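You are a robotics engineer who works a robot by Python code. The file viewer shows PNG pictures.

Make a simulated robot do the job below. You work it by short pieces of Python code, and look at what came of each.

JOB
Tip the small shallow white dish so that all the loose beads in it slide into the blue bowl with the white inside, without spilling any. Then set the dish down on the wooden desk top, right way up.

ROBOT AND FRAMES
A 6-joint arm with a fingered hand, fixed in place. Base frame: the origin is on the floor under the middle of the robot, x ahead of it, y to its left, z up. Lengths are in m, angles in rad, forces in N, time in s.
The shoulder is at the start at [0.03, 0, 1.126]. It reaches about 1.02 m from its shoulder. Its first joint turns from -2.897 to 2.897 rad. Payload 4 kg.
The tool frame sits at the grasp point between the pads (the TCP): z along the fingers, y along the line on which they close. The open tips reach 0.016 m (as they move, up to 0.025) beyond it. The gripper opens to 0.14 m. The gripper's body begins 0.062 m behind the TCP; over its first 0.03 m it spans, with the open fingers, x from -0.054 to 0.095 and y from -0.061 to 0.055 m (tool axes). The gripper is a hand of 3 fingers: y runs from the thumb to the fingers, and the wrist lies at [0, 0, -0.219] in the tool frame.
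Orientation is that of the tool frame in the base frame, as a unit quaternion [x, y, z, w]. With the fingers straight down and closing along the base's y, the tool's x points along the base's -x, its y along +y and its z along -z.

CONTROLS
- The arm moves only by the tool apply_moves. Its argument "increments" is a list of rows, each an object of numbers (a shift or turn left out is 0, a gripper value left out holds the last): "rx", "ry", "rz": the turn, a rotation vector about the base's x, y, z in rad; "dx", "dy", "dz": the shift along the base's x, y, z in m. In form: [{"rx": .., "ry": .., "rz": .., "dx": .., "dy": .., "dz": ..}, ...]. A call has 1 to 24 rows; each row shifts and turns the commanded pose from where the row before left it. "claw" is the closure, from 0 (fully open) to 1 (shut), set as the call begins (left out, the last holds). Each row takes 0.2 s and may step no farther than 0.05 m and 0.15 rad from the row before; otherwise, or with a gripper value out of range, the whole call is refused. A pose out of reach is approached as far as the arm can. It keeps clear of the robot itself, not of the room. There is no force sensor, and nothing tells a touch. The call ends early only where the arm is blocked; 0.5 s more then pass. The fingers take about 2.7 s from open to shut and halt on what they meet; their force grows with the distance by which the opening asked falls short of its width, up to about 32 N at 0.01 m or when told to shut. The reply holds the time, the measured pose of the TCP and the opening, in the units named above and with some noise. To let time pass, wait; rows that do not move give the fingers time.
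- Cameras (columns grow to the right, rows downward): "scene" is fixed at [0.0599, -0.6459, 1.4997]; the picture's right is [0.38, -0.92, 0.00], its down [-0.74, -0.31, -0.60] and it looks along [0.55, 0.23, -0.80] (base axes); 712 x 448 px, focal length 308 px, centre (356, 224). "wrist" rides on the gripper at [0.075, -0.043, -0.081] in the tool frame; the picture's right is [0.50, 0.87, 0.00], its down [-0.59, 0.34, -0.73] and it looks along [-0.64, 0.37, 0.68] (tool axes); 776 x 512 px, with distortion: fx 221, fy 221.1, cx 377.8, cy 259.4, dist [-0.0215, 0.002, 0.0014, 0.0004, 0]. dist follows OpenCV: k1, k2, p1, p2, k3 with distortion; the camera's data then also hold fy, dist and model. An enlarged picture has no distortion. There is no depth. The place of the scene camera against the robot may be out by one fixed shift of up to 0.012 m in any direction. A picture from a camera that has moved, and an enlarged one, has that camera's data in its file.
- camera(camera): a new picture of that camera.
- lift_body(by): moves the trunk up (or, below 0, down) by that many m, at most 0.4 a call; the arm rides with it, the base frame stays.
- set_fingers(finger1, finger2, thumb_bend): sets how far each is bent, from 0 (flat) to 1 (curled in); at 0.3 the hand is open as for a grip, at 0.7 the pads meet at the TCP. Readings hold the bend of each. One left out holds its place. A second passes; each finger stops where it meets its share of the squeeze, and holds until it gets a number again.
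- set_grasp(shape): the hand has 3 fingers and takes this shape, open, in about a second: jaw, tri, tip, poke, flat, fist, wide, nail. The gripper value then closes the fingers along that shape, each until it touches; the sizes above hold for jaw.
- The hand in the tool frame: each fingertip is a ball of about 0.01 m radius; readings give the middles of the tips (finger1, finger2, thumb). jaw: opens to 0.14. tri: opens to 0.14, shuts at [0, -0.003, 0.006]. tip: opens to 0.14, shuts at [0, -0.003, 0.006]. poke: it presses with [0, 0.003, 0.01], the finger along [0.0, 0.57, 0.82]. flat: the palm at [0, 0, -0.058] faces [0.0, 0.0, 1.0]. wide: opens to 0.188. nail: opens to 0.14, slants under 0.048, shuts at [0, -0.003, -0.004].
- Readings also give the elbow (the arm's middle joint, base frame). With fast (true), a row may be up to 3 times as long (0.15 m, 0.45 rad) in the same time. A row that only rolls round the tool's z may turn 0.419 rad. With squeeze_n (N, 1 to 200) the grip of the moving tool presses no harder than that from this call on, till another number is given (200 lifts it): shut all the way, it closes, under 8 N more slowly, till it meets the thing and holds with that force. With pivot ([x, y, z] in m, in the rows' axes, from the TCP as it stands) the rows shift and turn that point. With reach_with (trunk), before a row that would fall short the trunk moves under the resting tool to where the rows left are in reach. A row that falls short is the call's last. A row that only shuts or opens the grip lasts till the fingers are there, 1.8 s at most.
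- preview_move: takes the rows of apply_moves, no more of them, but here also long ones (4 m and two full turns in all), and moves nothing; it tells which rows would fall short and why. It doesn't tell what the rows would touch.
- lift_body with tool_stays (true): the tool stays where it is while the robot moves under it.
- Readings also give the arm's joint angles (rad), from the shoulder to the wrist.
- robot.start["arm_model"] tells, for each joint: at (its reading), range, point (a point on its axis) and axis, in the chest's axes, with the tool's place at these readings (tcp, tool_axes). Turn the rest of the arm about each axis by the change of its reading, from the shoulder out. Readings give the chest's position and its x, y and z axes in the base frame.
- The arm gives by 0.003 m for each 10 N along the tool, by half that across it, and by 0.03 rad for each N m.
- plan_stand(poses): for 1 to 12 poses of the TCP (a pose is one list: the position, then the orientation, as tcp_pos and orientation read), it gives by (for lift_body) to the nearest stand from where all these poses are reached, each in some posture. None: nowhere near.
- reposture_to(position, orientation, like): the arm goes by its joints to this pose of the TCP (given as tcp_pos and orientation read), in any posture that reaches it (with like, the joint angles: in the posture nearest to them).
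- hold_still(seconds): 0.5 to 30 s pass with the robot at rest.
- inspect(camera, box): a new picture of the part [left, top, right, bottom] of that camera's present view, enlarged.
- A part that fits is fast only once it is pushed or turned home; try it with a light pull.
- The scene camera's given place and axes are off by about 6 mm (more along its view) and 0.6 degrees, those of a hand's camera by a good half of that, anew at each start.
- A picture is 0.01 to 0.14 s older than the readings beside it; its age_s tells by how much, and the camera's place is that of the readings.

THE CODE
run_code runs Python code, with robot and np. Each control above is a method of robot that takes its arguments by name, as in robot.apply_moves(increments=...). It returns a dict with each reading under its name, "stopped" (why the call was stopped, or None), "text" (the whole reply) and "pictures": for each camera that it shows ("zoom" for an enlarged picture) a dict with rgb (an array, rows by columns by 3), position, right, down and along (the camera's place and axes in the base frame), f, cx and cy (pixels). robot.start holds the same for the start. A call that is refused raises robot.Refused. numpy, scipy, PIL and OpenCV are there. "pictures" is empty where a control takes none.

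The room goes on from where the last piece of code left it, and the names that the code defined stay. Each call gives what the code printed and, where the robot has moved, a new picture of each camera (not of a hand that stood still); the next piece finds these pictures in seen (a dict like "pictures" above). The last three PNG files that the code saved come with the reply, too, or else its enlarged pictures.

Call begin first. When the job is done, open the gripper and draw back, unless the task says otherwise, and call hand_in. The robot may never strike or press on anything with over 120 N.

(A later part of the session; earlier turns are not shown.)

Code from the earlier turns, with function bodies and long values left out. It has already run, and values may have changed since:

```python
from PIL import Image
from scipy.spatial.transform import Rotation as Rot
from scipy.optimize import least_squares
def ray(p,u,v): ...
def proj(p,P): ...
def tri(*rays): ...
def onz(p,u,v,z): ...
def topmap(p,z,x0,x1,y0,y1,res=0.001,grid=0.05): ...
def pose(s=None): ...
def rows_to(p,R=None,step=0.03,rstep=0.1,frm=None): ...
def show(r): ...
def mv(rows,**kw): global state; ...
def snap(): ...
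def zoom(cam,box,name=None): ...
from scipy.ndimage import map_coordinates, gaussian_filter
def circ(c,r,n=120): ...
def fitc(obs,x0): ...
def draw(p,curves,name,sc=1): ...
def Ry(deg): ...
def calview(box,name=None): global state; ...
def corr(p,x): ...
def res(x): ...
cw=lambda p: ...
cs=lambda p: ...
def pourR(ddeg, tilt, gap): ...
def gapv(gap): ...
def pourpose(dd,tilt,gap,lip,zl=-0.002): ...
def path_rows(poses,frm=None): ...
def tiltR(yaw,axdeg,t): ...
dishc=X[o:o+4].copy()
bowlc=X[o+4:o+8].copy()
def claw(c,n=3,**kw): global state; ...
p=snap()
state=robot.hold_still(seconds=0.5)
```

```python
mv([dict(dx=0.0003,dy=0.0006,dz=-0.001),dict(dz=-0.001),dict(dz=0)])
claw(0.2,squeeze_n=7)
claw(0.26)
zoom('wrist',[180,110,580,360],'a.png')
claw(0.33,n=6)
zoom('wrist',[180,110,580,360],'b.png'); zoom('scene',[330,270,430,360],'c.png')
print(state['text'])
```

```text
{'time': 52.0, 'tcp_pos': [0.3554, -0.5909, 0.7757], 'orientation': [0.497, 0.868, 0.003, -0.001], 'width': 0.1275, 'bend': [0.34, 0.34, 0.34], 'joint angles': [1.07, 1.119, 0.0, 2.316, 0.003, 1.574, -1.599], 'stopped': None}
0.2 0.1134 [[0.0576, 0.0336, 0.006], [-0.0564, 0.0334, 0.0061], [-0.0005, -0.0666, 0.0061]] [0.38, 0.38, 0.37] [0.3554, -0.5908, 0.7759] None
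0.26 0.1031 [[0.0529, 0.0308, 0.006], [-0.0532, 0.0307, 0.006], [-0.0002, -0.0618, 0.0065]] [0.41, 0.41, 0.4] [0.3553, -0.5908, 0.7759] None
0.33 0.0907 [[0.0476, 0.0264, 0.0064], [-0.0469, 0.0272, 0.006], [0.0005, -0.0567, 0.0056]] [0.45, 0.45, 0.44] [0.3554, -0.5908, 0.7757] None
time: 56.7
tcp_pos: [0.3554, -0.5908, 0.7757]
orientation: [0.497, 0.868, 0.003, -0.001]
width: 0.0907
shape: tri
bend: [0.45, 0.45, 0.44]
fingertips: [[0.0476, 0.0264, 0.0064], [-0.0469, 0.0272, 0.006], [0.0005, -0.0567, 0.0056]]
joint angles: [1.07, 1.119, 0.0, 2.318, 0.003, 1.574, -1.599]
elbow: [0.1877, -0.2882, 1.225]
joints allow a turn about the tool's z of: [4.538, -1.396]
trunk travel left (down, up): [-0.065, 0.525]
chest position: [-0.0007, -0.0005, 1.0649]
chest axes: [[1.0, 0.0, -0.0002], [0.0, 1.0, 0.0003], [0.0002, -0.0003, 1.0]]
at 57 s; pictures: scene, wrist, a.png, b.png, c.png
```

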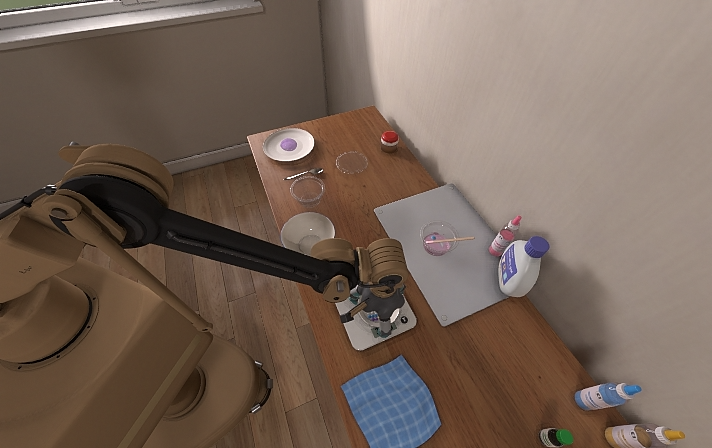

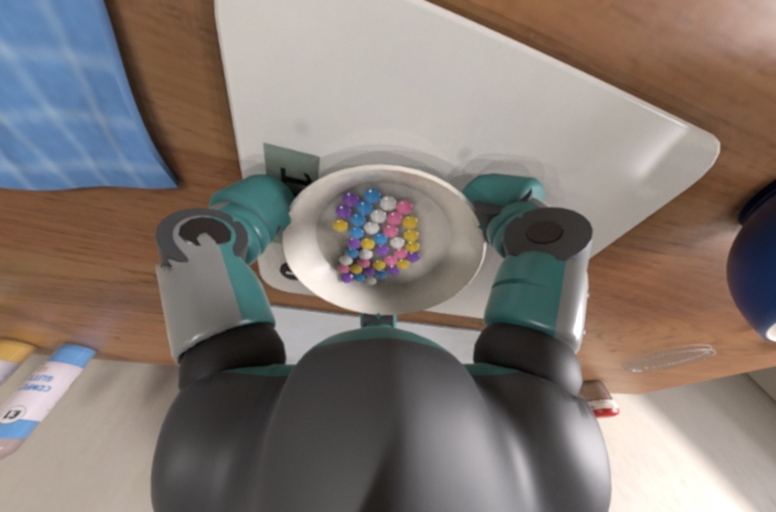

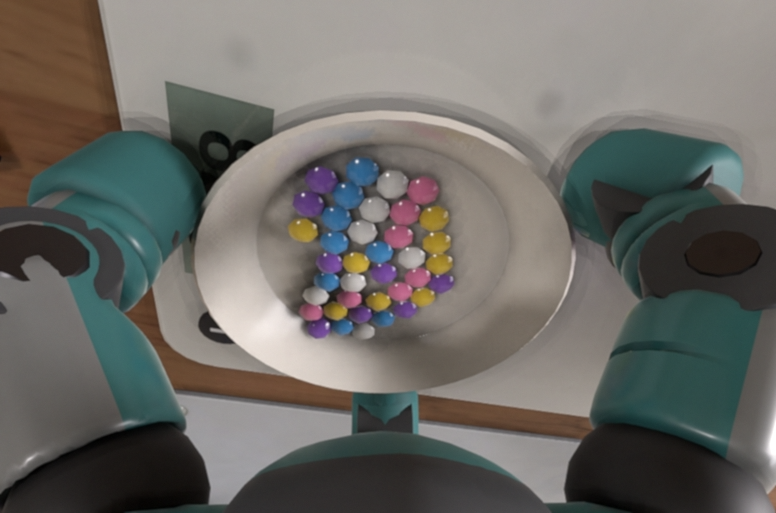

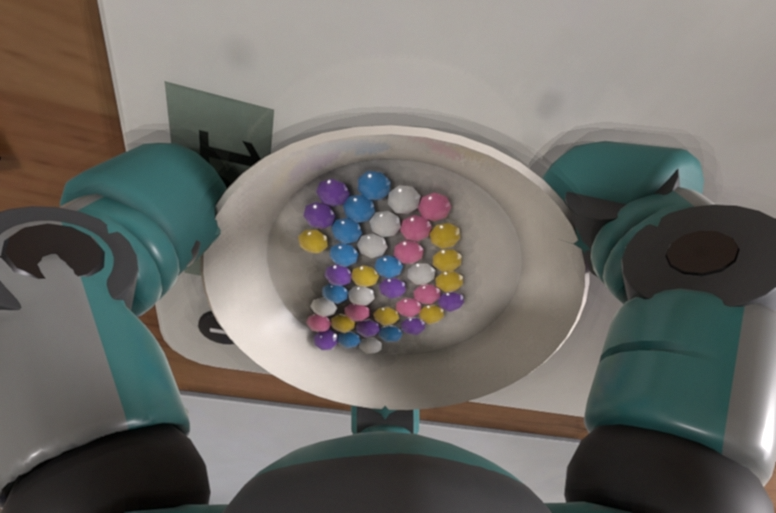

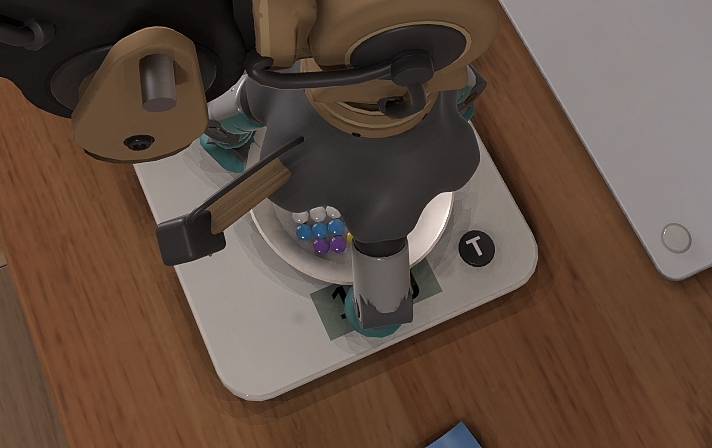

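```python
G=zoom('wrist',[180,110,580,360])
def fit3(p,uv,r=0.0517,c0=None,n0=None):
    pt,Rt=pose()
    c0=np.array([0,0,-0.003]) if c0 is None else c0
    def rr(x):
        c=pt+Rt.apply(x[:3]); n=Rt.apply(Rot.from_rotvec([x[3],x[4],0]).apply([0,0,1])); out=[]
        for u,v in uv:
            o,d=ray(p,u,v); P=o+d*((c-o)@n)/(d@n); out.append((np.linalg.norm(P-c)-r)*1000)
        return out+[x[3]*1,x[4]*1]
    s=least_squares(rr,list(c0)+[0,0]); return s.x,np.std(rr(s.x))
def ringtool(x,r=0.0517,n=100):
    pt,Rt=pose(); t=np.linspace(0,2*np.pi,n,endpoint=False)
    Q=Rot.from_rotvec([x[3],x[4],0]).apply(np.stack([r*np.cos(t),r*np.sin(t),0*t],1))+x[:3]
    return pt+Rt.apply(Q)
uv=[(385,126),(204,275),(589,270),(395,408),(300,141),(480,144),(240,178),(550,189),(250,362),(540,363)]
x,e=fit3(cw(G),uv); print(x,e)
draw(cw(G),[ringtool(x)],'a.png')
state=robot.hold_still(seconds=2); print(state['width'],state['fingertips'])
zoom('wrist',[180,110,580,360],'b.png')
```

```text
[ 0.0005  0.0028 -0.0033 -0.0496 -0.0079] 0.4123877698918469
0.0907 [[0.0477, 0.0286, 0.0066], [-0.0469, 0.0272, 0.006], [0.0005, -0.0567, 0.0056]]
at 59 s; pictures: scene, wrist, a.png, b.png
```

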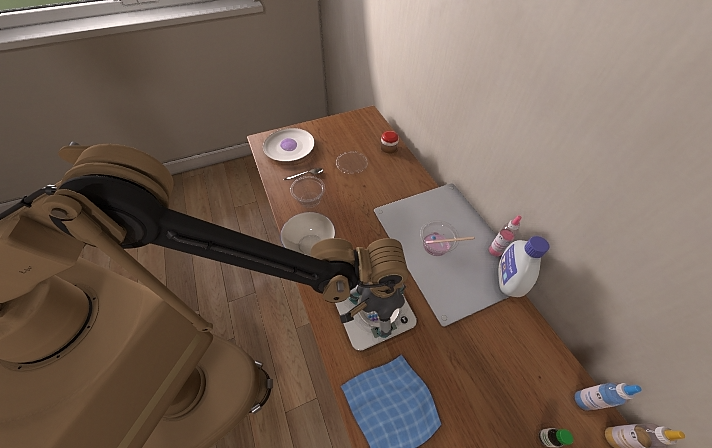

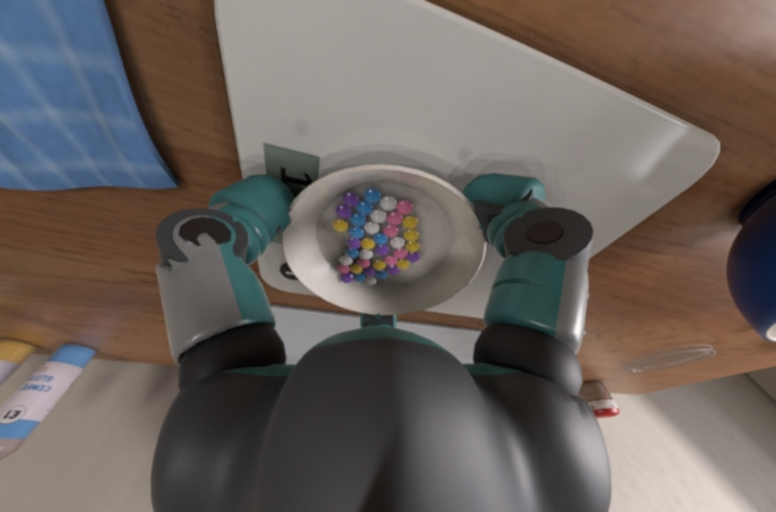

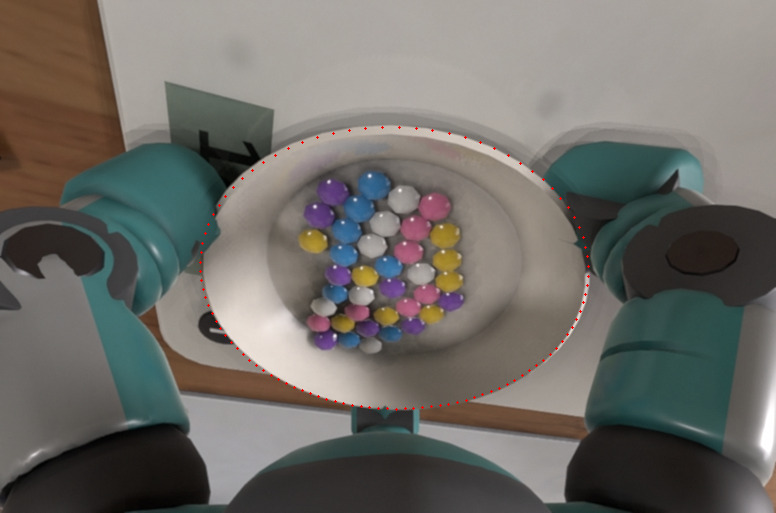

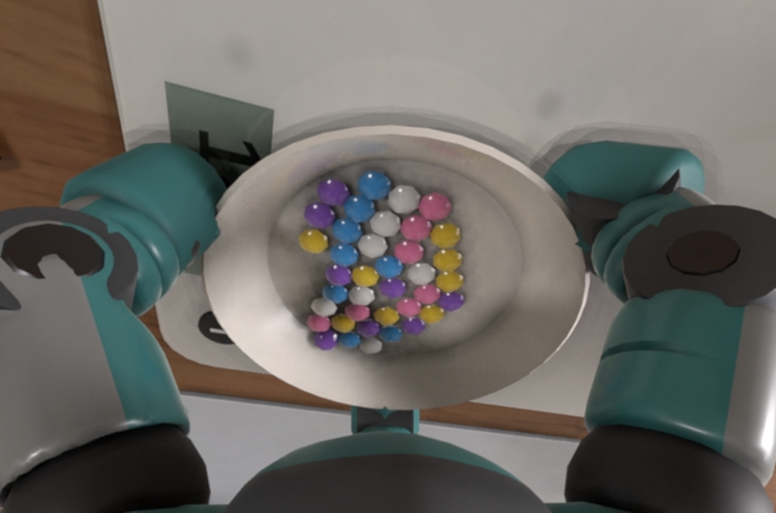

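```python
for c in (0.30,0.27,0.24,0.2,0.15):
    claw(c,n=3)
G=zoom('wrist',[180,110,580,360],'a.png'); zoom('scene',[330,270,430,360],'b.png')
```

```text
0.3 0.098 [[0.0508, 0.0289, 0.0061], [-0.0508, 0.0294, 0.0056], [-0.0001, -0.0585, 0.0058]] [0.42, 0.42, 0.42] [0.3554, -0.5908, 0.7757] None
0.27 0.103 [[0.0535, 0.0304, 0.0058], [-0.053, 0.0306, 0.0058], [-0.0003, -0.0611, 0.0059]] [0.41, 0.41, 0.41] [0.3553, -0.5908, 0.7759] None
0.24 0.1067 [[0.0539, 0.0315, 0.0068], [-0.0559, 0.0306, 0.0057], [0.0001, -0.063, 0.0056]] [0.4, 0.4, 0.4] [0.3554, -0.5908, 0.7759] None
0.2 0.1132 [[0.0576, 0.0329, 0.0063], [-0.0571, 0.0332, 0.006], [-0.0002, -0.0663, 0.0057]] [0.38, 0.38, 0.38] [0.3553, -0.5908, 0.7759] None
0.15 0.1202 [[0.0602, 0.0349, 0.006], [-0.0597, 0.0348, 0.0063], [0.0009, -0.0698, 0.0061]] [0.36, 0.36, 0.36] [0.3553, -0.5908, 0.7759] None
at 64 s; pictures: scene, wrist, a.png, b.png
```

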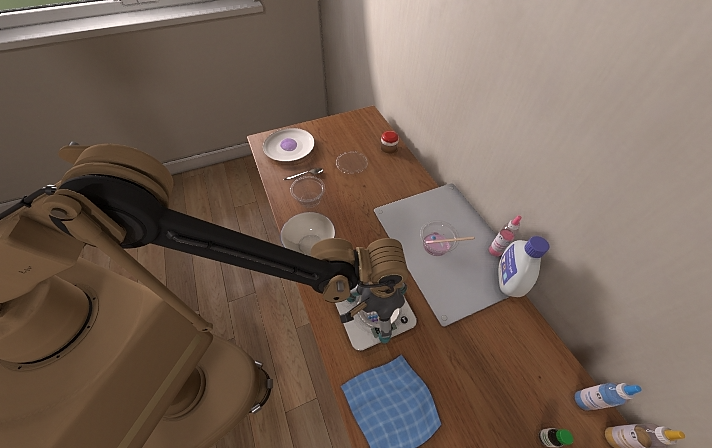

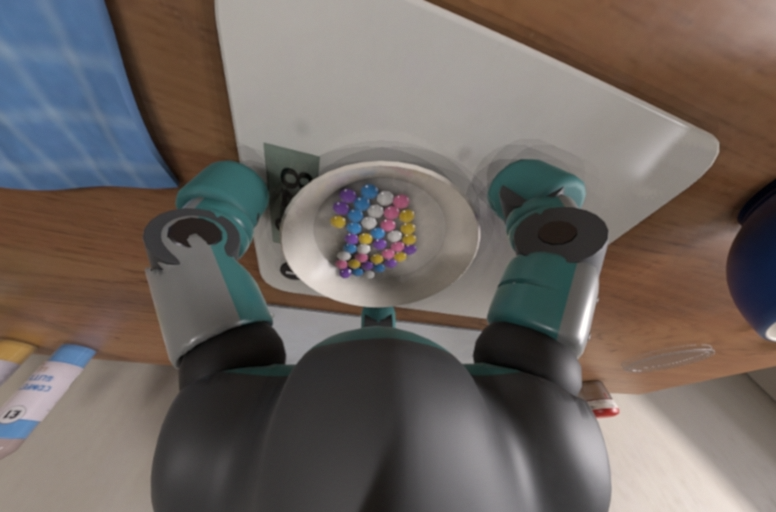

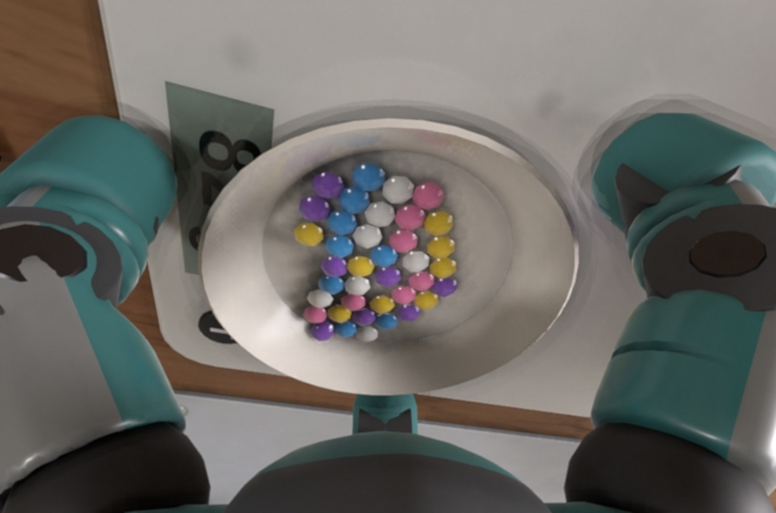

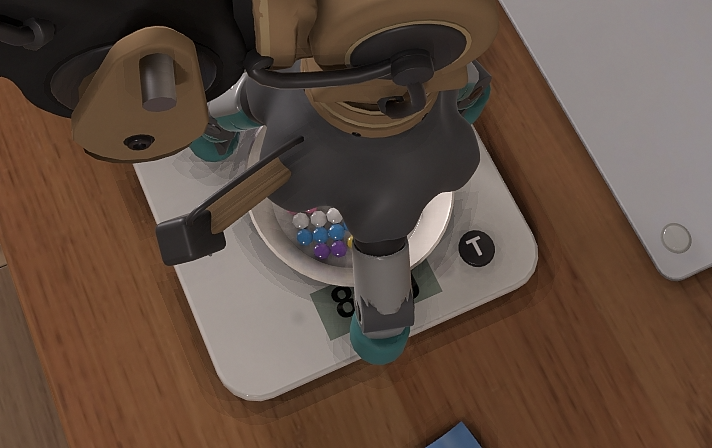

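```python
def edgefit(p,x0,r=0.0517):
    # refine rim outline: outermost bright->dark edge near the predicted ring
    g=gaussian_filter(p['rgb'].astype(float)[...,0],0.8); x=np.array(x0,float)
    for w in (10,5):
        uv=proj(p,ringtool(x,r,72)); t=np.roll(uv,-1,0)-np.roll(uv,1,0); n=np.stack([t[:,1],-t[:,0]],1); n/=np.linalg.norm(n,axis=1)[:,None]
        n*=np.sign(((uv-uv.mean(0))*n).sum(1))[:,None]
        ss=np.arange(-w,w+0.1,0.5); L=[]
        for a,b in zip(uv,n):
            q=a+ss[:,None]*b; v=map_coordinates(g,[q[:,1],q[:,0]],order=1); d=-np.gradient(v); k=d.argmax()
            if d[k]>2.5 and 0<k<len(ss)-1: L.append(q[k])
        pt,Rt=pose(); rays=[ray(p,u,v) for u,v in L]
        def rr(x):
            c=pt+Rt.apply(x[:3]); nn=Rt.apply(Rot.from_rotvec([x[3],x[4],0]).apply([0,0,1]))
            return [(np.linalg.norm(o+d*((c-o)@nn)/(d@nn)-c)-r)*1000 for o,d in rays]+[x[3],x[4]]
        s=least_squares(rr,x,loss='cauchy',f_scale=0.2); x=s.x
    return x,len(L),np.median(np.abs(rr(x)))
x,n,e=edgefit(cw(G),[0,0,0.001,0,0]); print('rest',x,n,e)
mv([dict(dz=0.002),dict(dz=0.002),dict(dz=0)])
xr=None
for c in (0.15,0.24,0.27,0.30,0.33):
    claw(c,n=4)
    G=zoom('wrist',[180,110,580,360])
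    xr,n,e=edgefit(cw(G),[0,0,0.005,0,0] if xr is None else xr); print('   ',xr,n,e)
    if c==0.27: Image.fromarray(G['rgb']).save('a.png')
draw(cw(G),[ringtool(xr)],'b.png'); zoom('scene',[330,270,430,360],'c.png')
```

```text
rest [ 0.0005  0.0019  0.0007 -0.0026 -0.0065] 57 0.04737255015634795
{'time': 64.6, 'tcp_pos': [0.3539, -0.5898, 0.7797], 'orientation': [0.497, 0.868, 0.003, -0.001], 'width': 0.1202, 'bend': [0.36, 0.36, 0.36], 'joint angles': [1.07, 1.108, 0.0, 2.313, 0.003, 1.574, -1.599], 'stopped': None}
0.15 0.1202 [[0.0602, 0.0349, 0.006], [-0.0597, 0.0348, 0.0063], [0.0009, -0.0698, 0.0061]] [0.36, 0.36, 0.36] [0.3539, -0.5898, 0.7796] None
    [-0.0012  0.0023  0.004  -0.0013 -0.0062] 57 0.05559090803665401
0.24 0.1083 [[0.0548, 0.0314, 0.006], [-0.0543, 0.0322, 0.006], [-0.0002, -0.0646, 0.0055]] [0.4, 0.4, 0.39] [0.3539, -0.5898, 0.7796] None
    [-0.0012  0.0023  0.0039 -0.0005 -0.0063] 57 0.03847340803295185
0.27 0.1021 [[0.0529, 0.0309, 0.0065], [-0.0529, 0.0314, 0.0062], [0.0004, -0.0607, 0.0053]] [0.41, 0.41, 0.41] [0.3539, -0.5898, 0.7796] None
    [-0.0008  0.0019  0.0039  0.0002 -0.0051] 57 0.05888185035468618
0.3 0.0967 [[0.0508, 0.0287, 0.0056], [-0.051, 0.0296, 0.0058], [0.0002, -0.0591, 0.0049]] [0.42, 0.42, 0.42] [0.3539, -0.5899, 0.7793] None
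    [-0.0007  0.0017  0.0034  0.0052 -0.0063] 51 0.07917423831401565
0.33 0.0959 [[0.05, 0.0294, 0.0052], [-0.049, 0.0286, 0.0066], [0.0004, -0.0574, 0.0068]] [0.43, 0.43, 0.43] [0.3539, -0.5899, 0.7793] None
    [-0.0007  0.0017  0.0033  0.0008 -0.0091] 49 0.07373551594520161
at 71 s; pictures: scene, wrist, a.png, b.png, c.png
```

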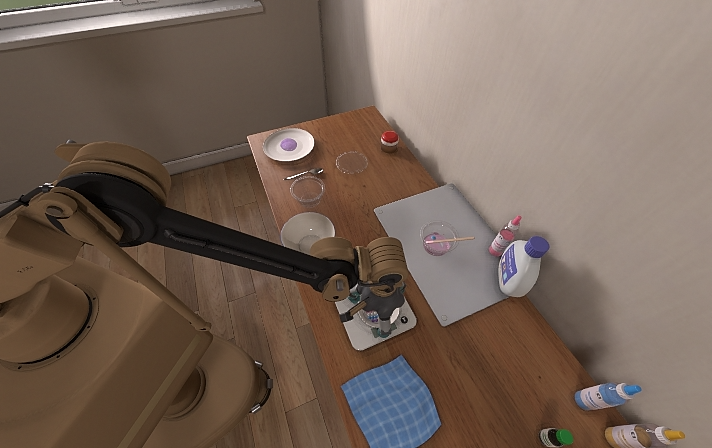

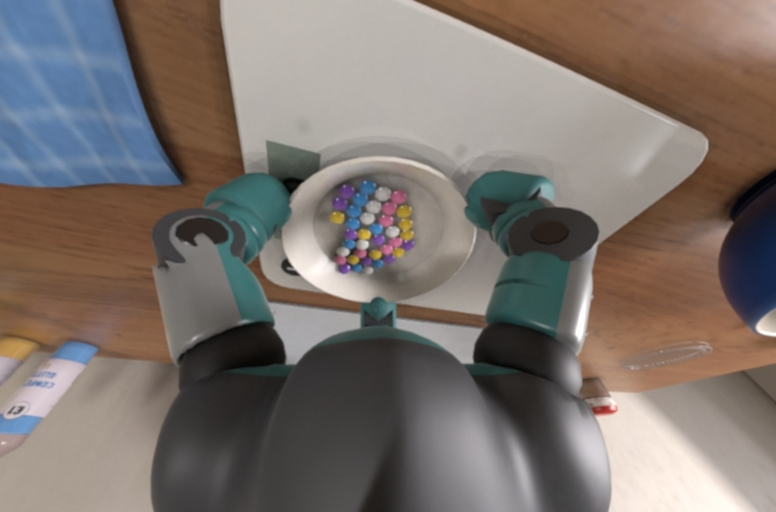

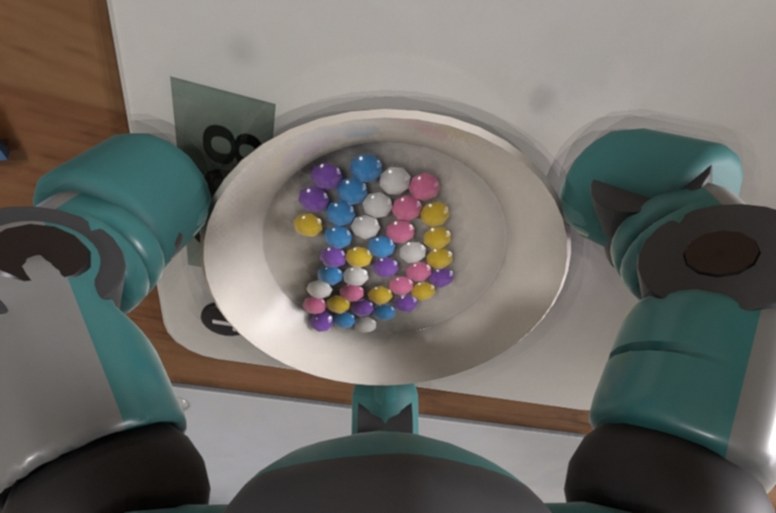

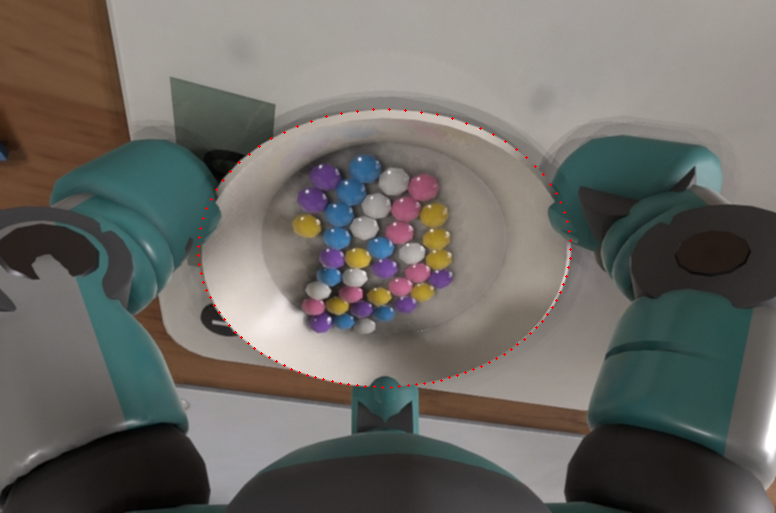

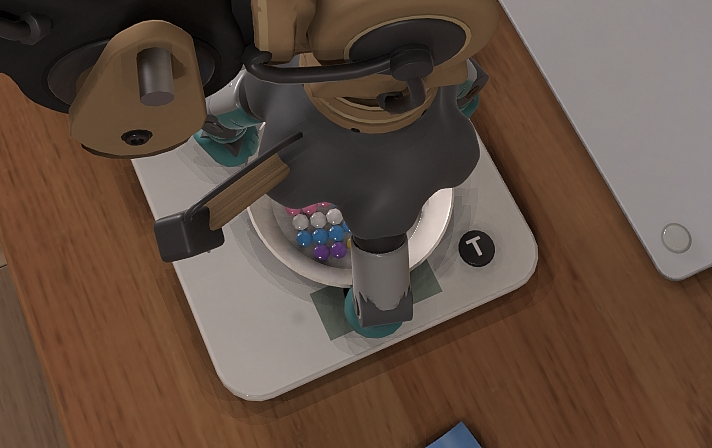

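```python
def chk(name=None):
    global xr,G
    G=zoom('wrist',[180,110,580,360])
    x,n,e=edgefit(cw(G),xr); print('   dish in tool',x,n,round(e,3),'width',state['width'])
    if name: draw(cw(G),[ringtool(x,n=40)],name)
    return x
claw(0.38,n=6,squeeze_n=7); chk()
mv([dict(dz=0.001),dict(dz=0.002),dict(dz=0.003),dict(dz=0.004),dict(dz=0.004),dict(dz=0.003),dict(dz=0.002),dict(dz=0.001)]); chk()
state=robot.hold_still(seconds=2); chk('a.png')
```

```text
0.38 0.0959 [[0.05, 0.0294, 0.0052], [-0.049, 0.0286, 0.0066], [0.0004, -0.0574, 0.0068]] [0.43, 0.43, 0.43] [0.3539, -0.5899, 0.7793] None
   dish in tool [-0.0007  0.0017  0.0033  0.0001 -0.0099] 50 0.059 width 0.0959
{'time': 74.3, 'tcp_pos': [0.3528, -0.5899, 0.8017], 'orientation': [0.497, 0.868, 0.003, -0.001], 'width': 0.0959, 'bend': [0.43, 0.43, 0.43], 'joint angles': [1.07, 1.068, 0.0, 2.283, 0.003, 1.574, -1.599], 'stopped': None}
   dish in tool [-0.0014  0.0006  0.0052  0.0013 -0.0056] 51 0.085 width 0.0959
   dish in tool [-0.0014  0.0006  0.0052  0.0021 -0.0053] 50 0.074 width 0.0959
at 76 s; pictures: scene, wrist, a.png
```

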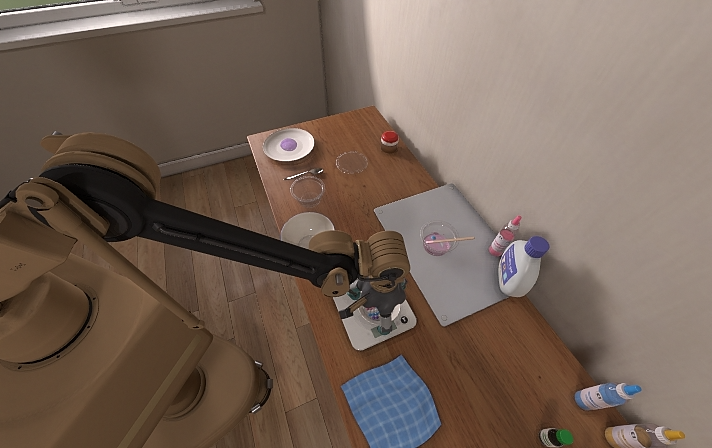

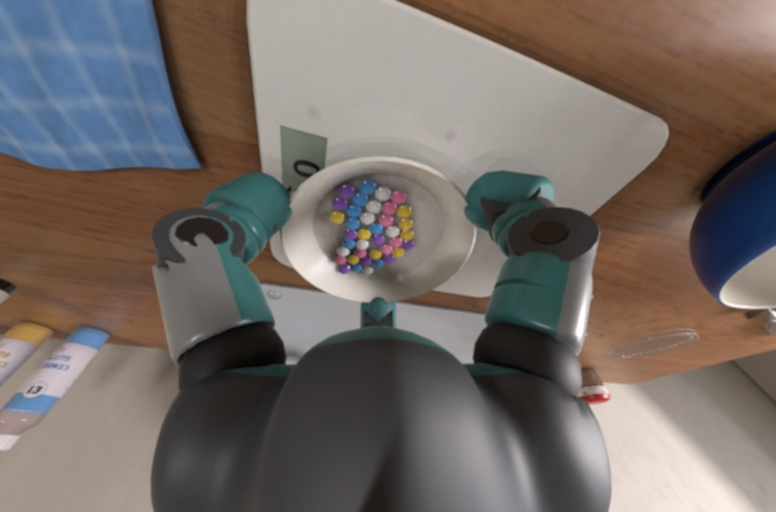

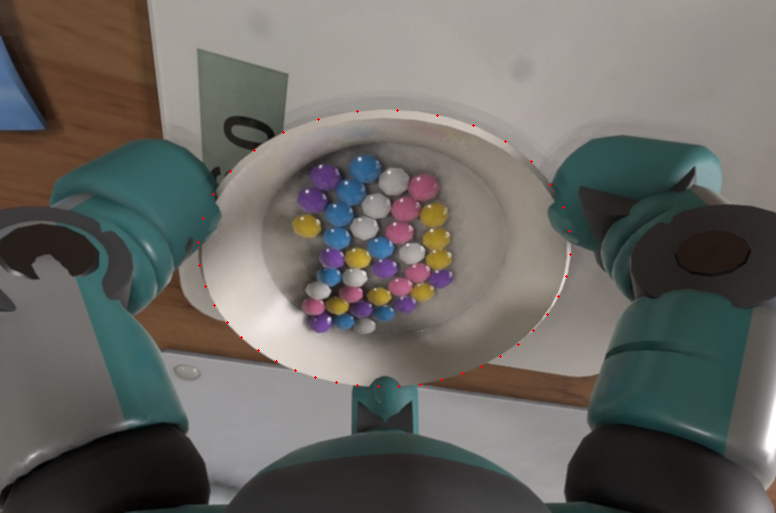

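```python
from scipy.spatial.transform import Slerp
def smooth(p,R,n,frm=None):
    p0,R0=frm or pose(); sl=Slerp([0,1],Rot.concatenate([R0,R]))
    s=[(1-np.cos(np.pi*i/n))/2 for i in range(1,n+1)]
    return path_rows([(p0+(np.array(p)-p0)*a,sl(min(a,1))) for a in s],frm=(p0,R0))
def PP(t,h=None):
    h=np.interp(t,[0,10,20,30,40],[0.036,0.026,0.018,0.012,0.009]) if h is None else h
    d=np.radians(-135)
    lip=bowlc[:3]+[-0.012*np.cos(d),-0.012*np.sin(d),h]
    R=pourR(-135,t,-30); L=gapv(-30)*0.0517+np.array([0,0,0.0035])
    return lip-R.apply(L),R
print(PP(0)[0])
p1=np.array([0.354,-0.589,0.865]); 
mv(smooth(p1,Ry(-60),10))
pA,RA=PP(0,0.055)
mv(smooth(pA,RA,24,frm=(p1,Ry(-60))))
chk('a.png'); Image.fromarray(zoom('scene',[250,170,370,280])['rgb']).save('b.png')
```

```text
[ 0.5119 -0.2975  0.8469]
{'time': 78.8, 'tcp_pos': [0.3548, -0.5886, 0.8652], 'orientation': [0.501, 0.865, -0.003, -0.002], 'width': 0.0952, 'bend': [0.43, 0.43, 0.43], 'joint angles': [1.063, 0.951, 0.0, 2.178, -0.007, 1.567, -1.585], 'stopped': None}
{'time': 84.1, 'tcp_pos': [0.5133, -0.2982, 0.864], 'orientation': [0.794, 0.608, -0.002, 0.0], 'width': 0.0949, 'bend': [0.43, 0.43, 0.43], 'joint angles': [0.552, 0.735, 0.0, 2.412, -0.003, 1.573, -0.286], 'stopped': None}
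   dish in tool [-0.0003  0.0009  0.0035 -0.0043 -0.0057] 60 0.1 width 0.0949
at 84 s; pictures: scene, wrist, a.png, b.png
```

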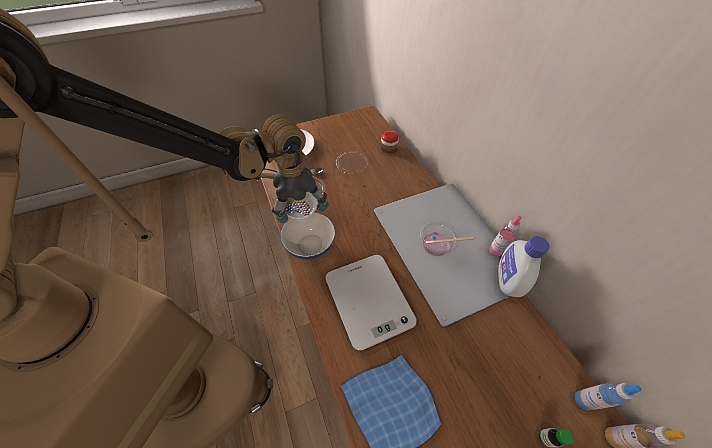

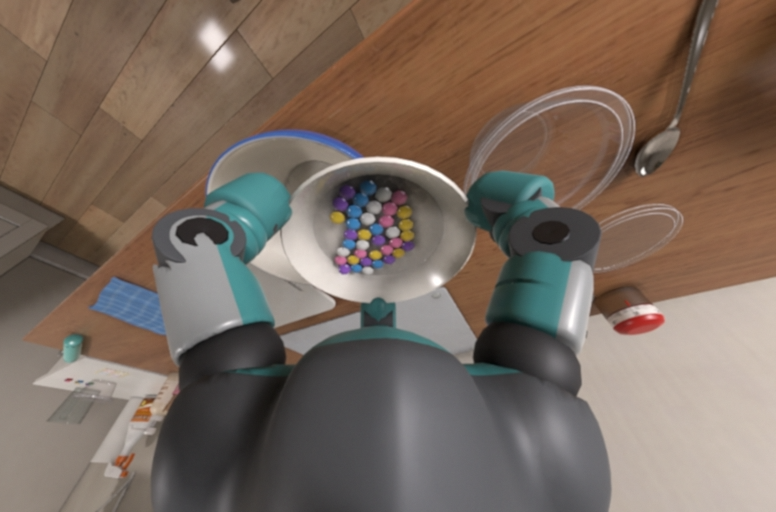

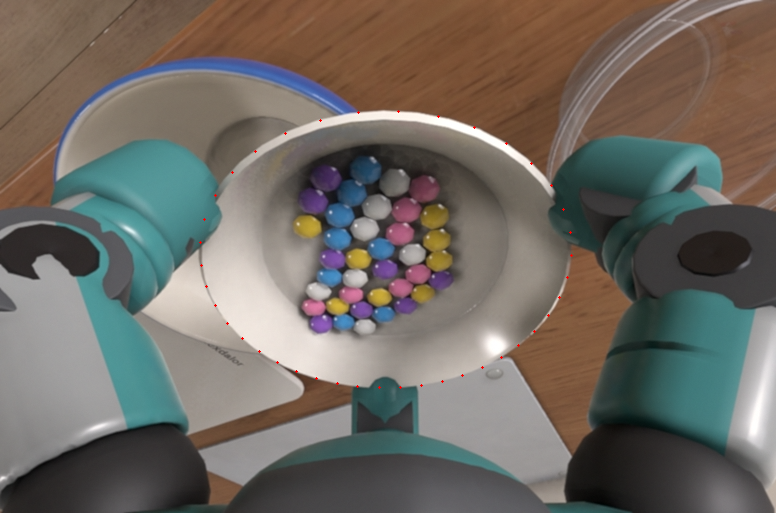

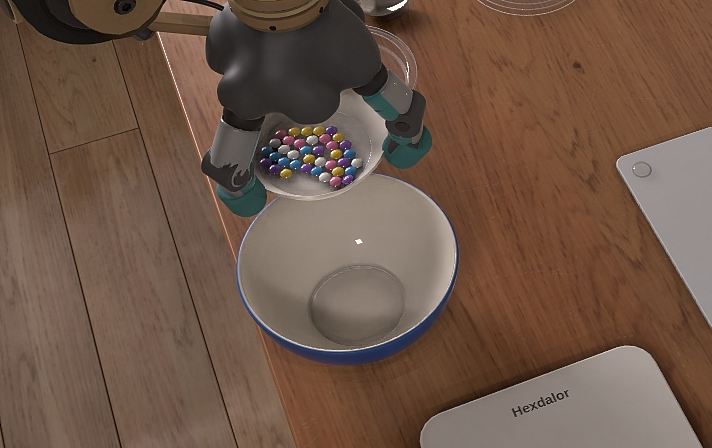

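```python
draw(cw(G),[circ(bowlc[:3],bowlc[3],80)],'a.png')
print(robot.preview_move(increments=path_rows([PP(t) for t in range(0,91,5)]))['text'])
mv(smooth(*PP(0),5,frm=(pA,RA)))
tcur=0
def tilt_to(t,rate):
    global tcur
    n=int(np.ceil(abs(t-tcur)/rate))
    mv(path_rows([PP(a) for a in np.linspace(tcur,t,n+1)[1:]],frm=PP(tcur))); tcur=t
    pt,Rt=pose(); print('   lip',pt+Rt.apply(gapv(-30)*0.0517+[0,0,0.0035]),'err',pt-PP(t)[0],'tilt',np.degrees(np.arccos(-Rt.apply([0,0,1])[2])))
tilt_to(25,1.1)
chk('b.png'); zoom('scene',[250,170,370,280],'c.png')
```

```text
every row is in reach
fingertips at the last pose, as now bent (base frame): [[0.477, -0.332, 0.927], [0.513, -0.367, 0.84], [0.442, -0.296, 0.841]]
{'time': 85.6, 'tcp_pos': [0.5133, -0.2977, 0.8472], 'orientation': [0.794, 0.608, -0.002, 0.0], 'width': 0.0956, 'bend': [0.43, 0.43, 0.43], 'joint angles': [0.55, 0.771, 0.0, 2.454, -0.003, 1.573, -0.286], 'stopped': None}
{'time': 90.7, 'tcp_pos': [0.5096, -0.3005, 0.8464], 'orientation': [0.776, 0.593, 0.211, -0.031], 'width': 0.0956, 'bend': [0.43, 0.43, 0.43], 'joint angles': [0.723, 0.794, 0.0, 2.524, 0.429, 1.55, -0.463], 'stopped': None}
   lip [ 0.4772 -0.3325  0.8217] err [ 0.0022  0.0015 -0.001 ] tilt 24.63619990745092
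   dish in tool [-0.0016 -0.      0.0034 -0.0003 -0.0062] 38 0.033 width 0.0956
at 91 s; pictures: scene, wrist, a.png, b.png, c.png
```

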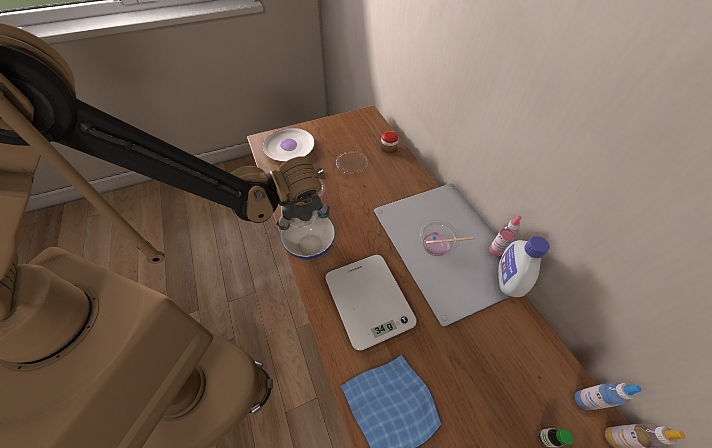

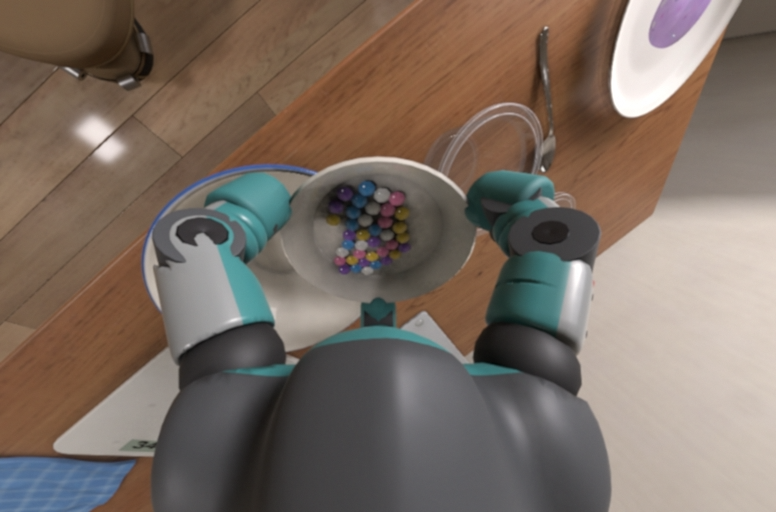

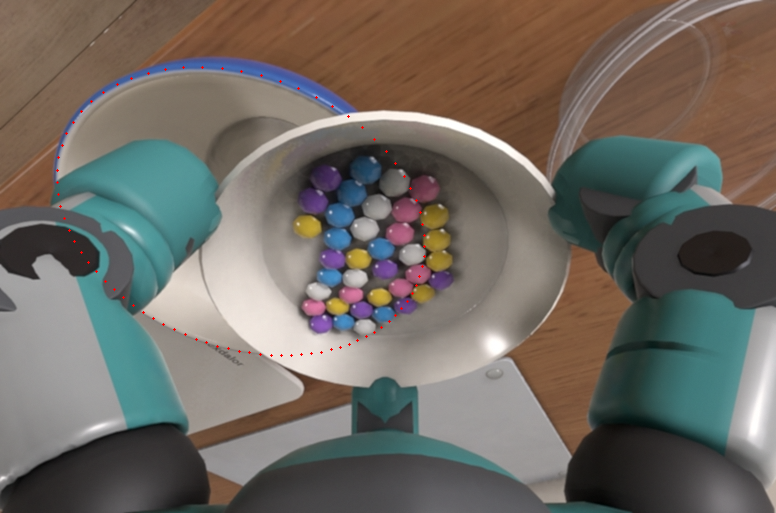

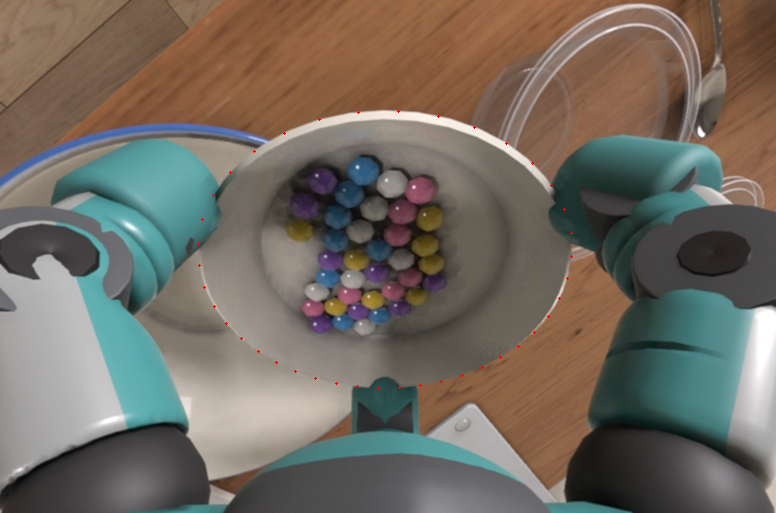

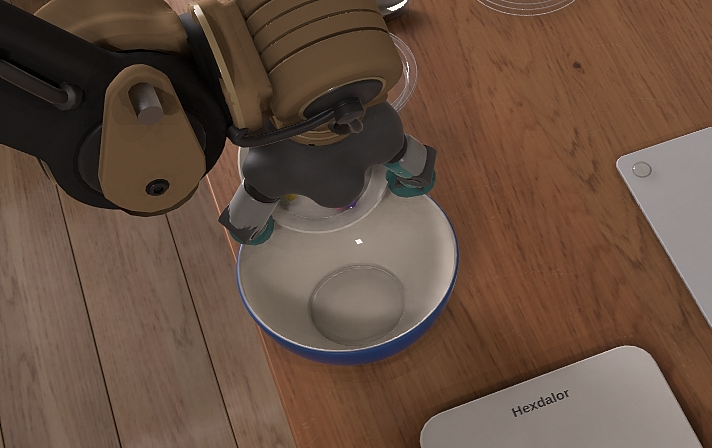

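```python
zoom('scene',[310,240,440,360],'a.png')
state=robot.hold_still(seconds=2)
zoom('scene',[310,240,440,360],'b.png')
zoom('wrist',[20,320,260,500],'c.png')
print(state['text'])
```

```text
time: 92.9
tcp_pos: [0.5096, -0.3004, 0.8464]
orientation: [0.776, 0.593, 0.21, -0.03]
width: 0.0956
shape: tri
bend: [0.43, 0.43, 0.43]
fingertips: [[0.05, 0.0291, 0.0051], [-0.0496, 0.0295, 0.0062], [0.0004, -0.0574, 0.0068]]
joint angles: [0.723, 0.794, 0.0, 2.524, 0.429, 1.55, -0.463]
elbow: [0.2253, -0.1706, 1.3187]
trunk travel left (down, up): [-0.065, 0.525]
chest position: [-0.0006, -0.0003, 1.0649]
chest axes: [[1.0, 0.0, -0.0003], [0.0, 1.0, 0.0001], [0.0003, -0.0001, 1.0]]
at 93 s; pictures: scene, wrist, a.png, b.png, c.png
```

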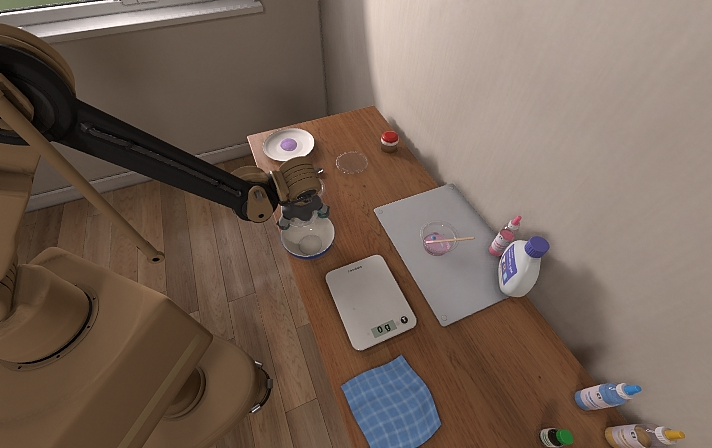

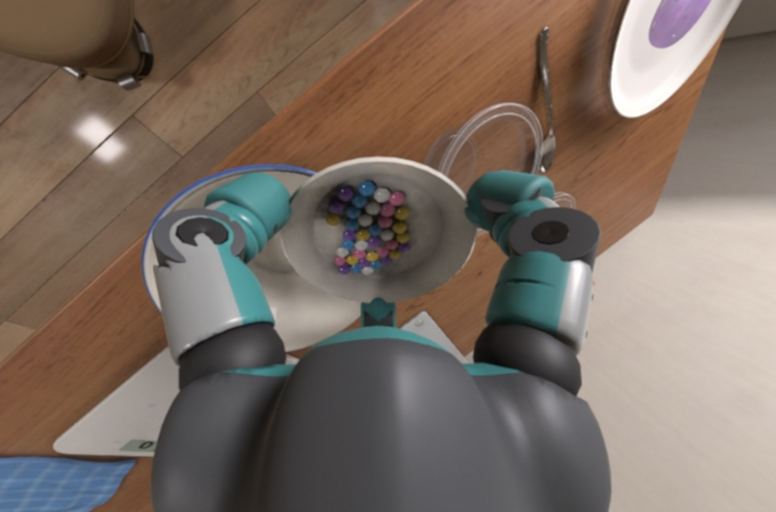

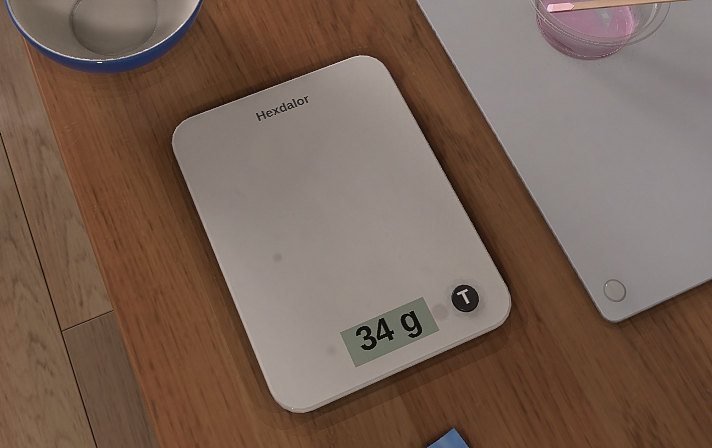

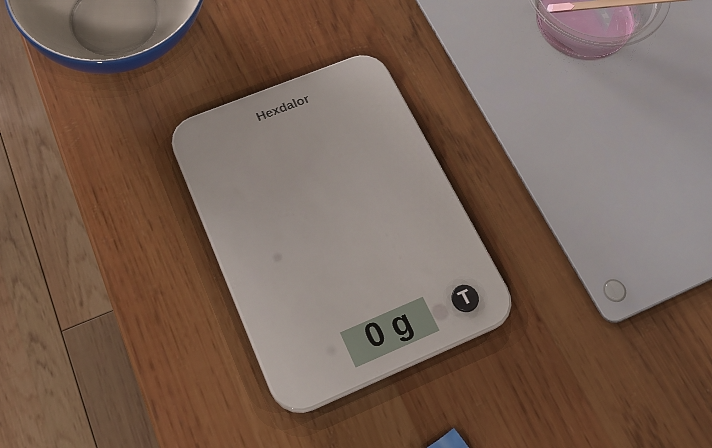

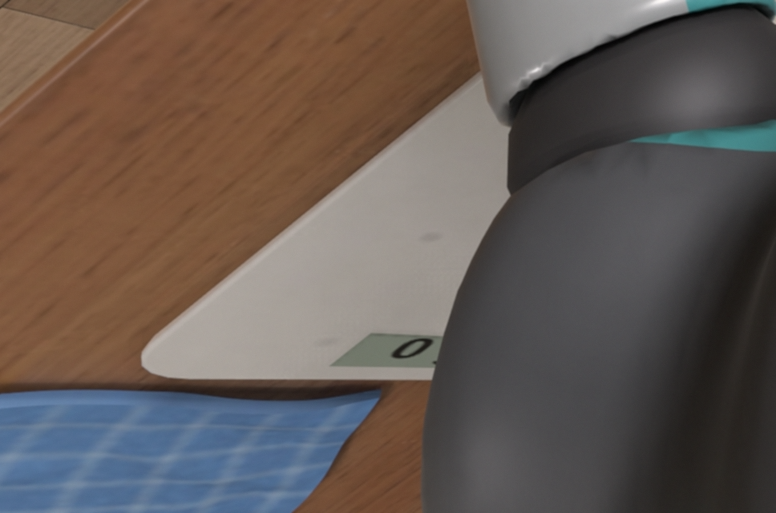

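```python
tilt_to(35,0.8); chk('a.png')
tilt_to(45,0.8); chk('b.png'); zoom('scene',[250,170,370,280],'c.png')
```

```text
{'time': 96.0, 'tcp_pos': [0.5051, -0.3054, 0.8492], 'orientation': [0.757, 0.58, 0.298, -0.043], 'width': 0.0955, 'bend': [0.43, 0.43, 0.43], 'joint angles': [0.796, 0.831, 0.0, 2.56, 0.611, 1.583, -0.527], 'stopped': None}
   lip [ 0.4764 -0.3338  0.8167] err [ 0.0013  0.0002 -0.0012] tilt 35.04388389074102
   dish in tool [ 0.0011  0.0008  0.0039 -0.0004 -0.0024] 35 0.064 width 0.0955
{'time': 99.1, 'tcp_pos': [0.5011, -0.31, 0.8551], 'orientation': [0.736, 0.562, 0.374, -0.053], 'width': 0.0955, 'bend': [0.43, 0.43, 0.43], 'joint angles': [0.857, 0.874, 0.0, 2.594, 0.775, 1.627, -0.569], 'stopped': None}
   lip [ 0.4764 -0.3341  0.8164] err [ 0.0017 -0.     -0.0003] tilt 44.38185716038157
   dish in tool [-0.0013  0.0012  0.0076 -0.0134 -0.015 ] 24 0.061 width 0.0955
at 99 s; pictures: scene, wrist, a.png, b.png, c.png
```

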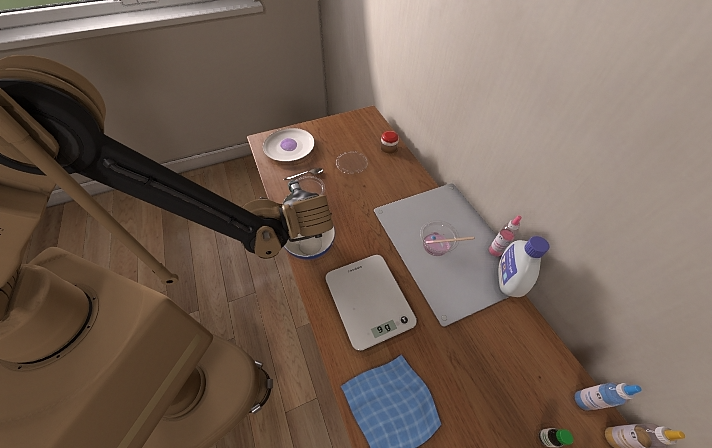

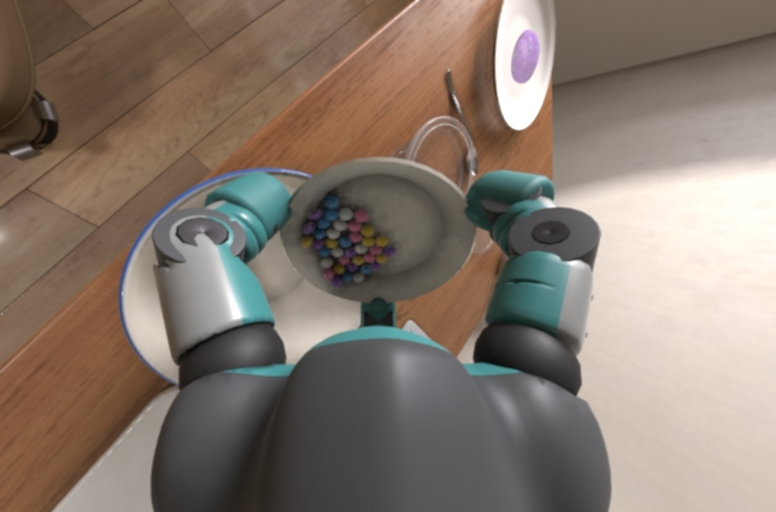

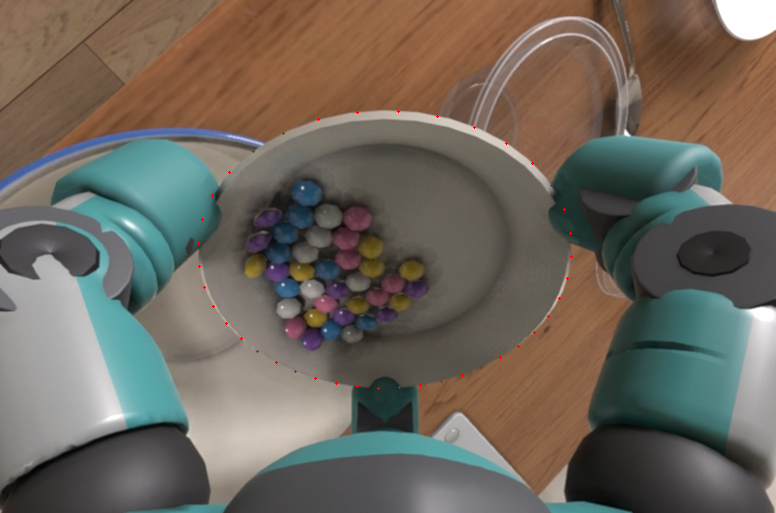

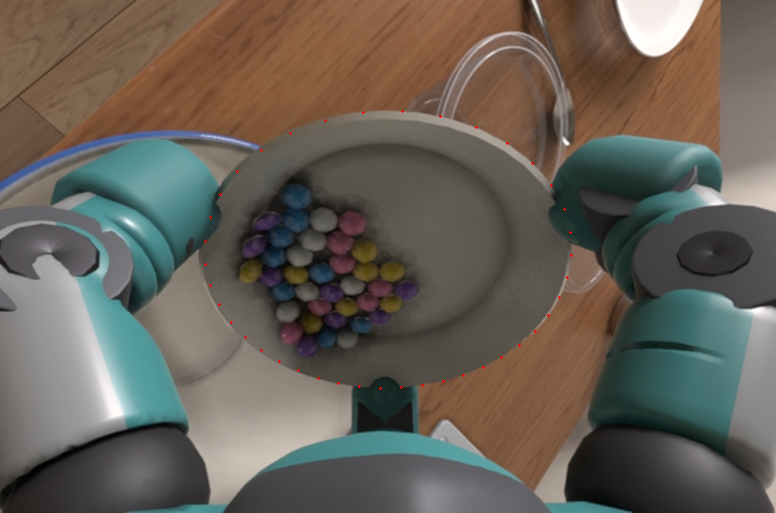

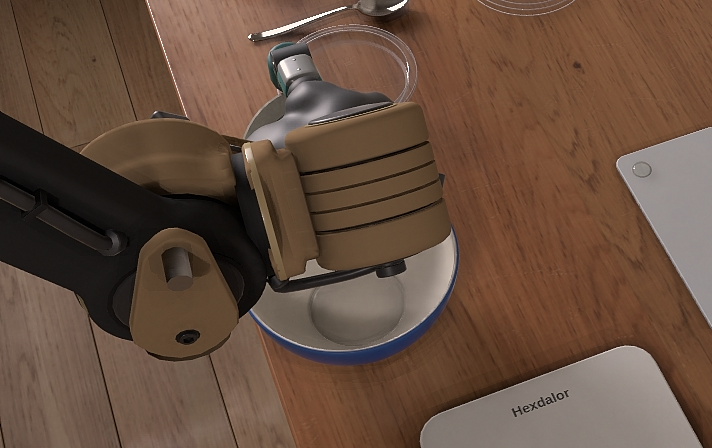

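```python
def PP(t,h=None):
    h=np.interp(t,[0,10,20,30,40,82,90,95,100],[0.036,0.026,0.018,0.012,0.009,0.009,0.014,0.021,0.028]) if h is None else h
    d=np.radians(-135)
    lip=bowlc[:3]+[-0.012*np.cos(d),-0.012*np.sin(d),h]
    R=pourR(-135,t,-30); L=gapv(-30)*0.0517+np.array([0,0,0.0035])
    return lip-R.apply(L),R
tilt_to(58,0.6); zoom('wrist',[100,110,560,410],'a.png')
tilt_to(70,0.5); zoom('wrist',[100,110,560,410],'b.png'); zoom('scene',[250,170,370,280],'c.png')
```

```text
{'time': 104.0, 'tcp_pos': [0.4943, -0.3153, 0.8612], 'orientation': [0.697, 0.531, 0.478, -0.068], 'width': 0.0955, 'bend': [0.43, 0.43, 0.43], 'joint angles': [0.93, 0.956, 0.0, 2.642, 1.0, 1.698, -0.592], 'stopped': None}
   lip [ 0.4765 -0.3324  0.8156] err [ 0.0017  0.0015 -0.0009] tilt 57.7108022522895
{'time': 109.3, 'tcp_pos': [0.4867, -0.3239, 0.8657], 'orientation': [0.653, 0.498, 0.566, -0.077], 'width': 0.0955, 'bend': [0.43, 0.43, 0.43], 'joint angles': [0.984, 1.054, 0.0, 2.688, 1.21, 1.759, -0.586], 'stopped': None}
   lip [ 0.4761 -0.334   0.816 ] err [ 0.0012  0.     -0.0004] tilt 69.64198252176085
at 109 s; pictures: scene, wrist, a.png, b.png, c.png
```

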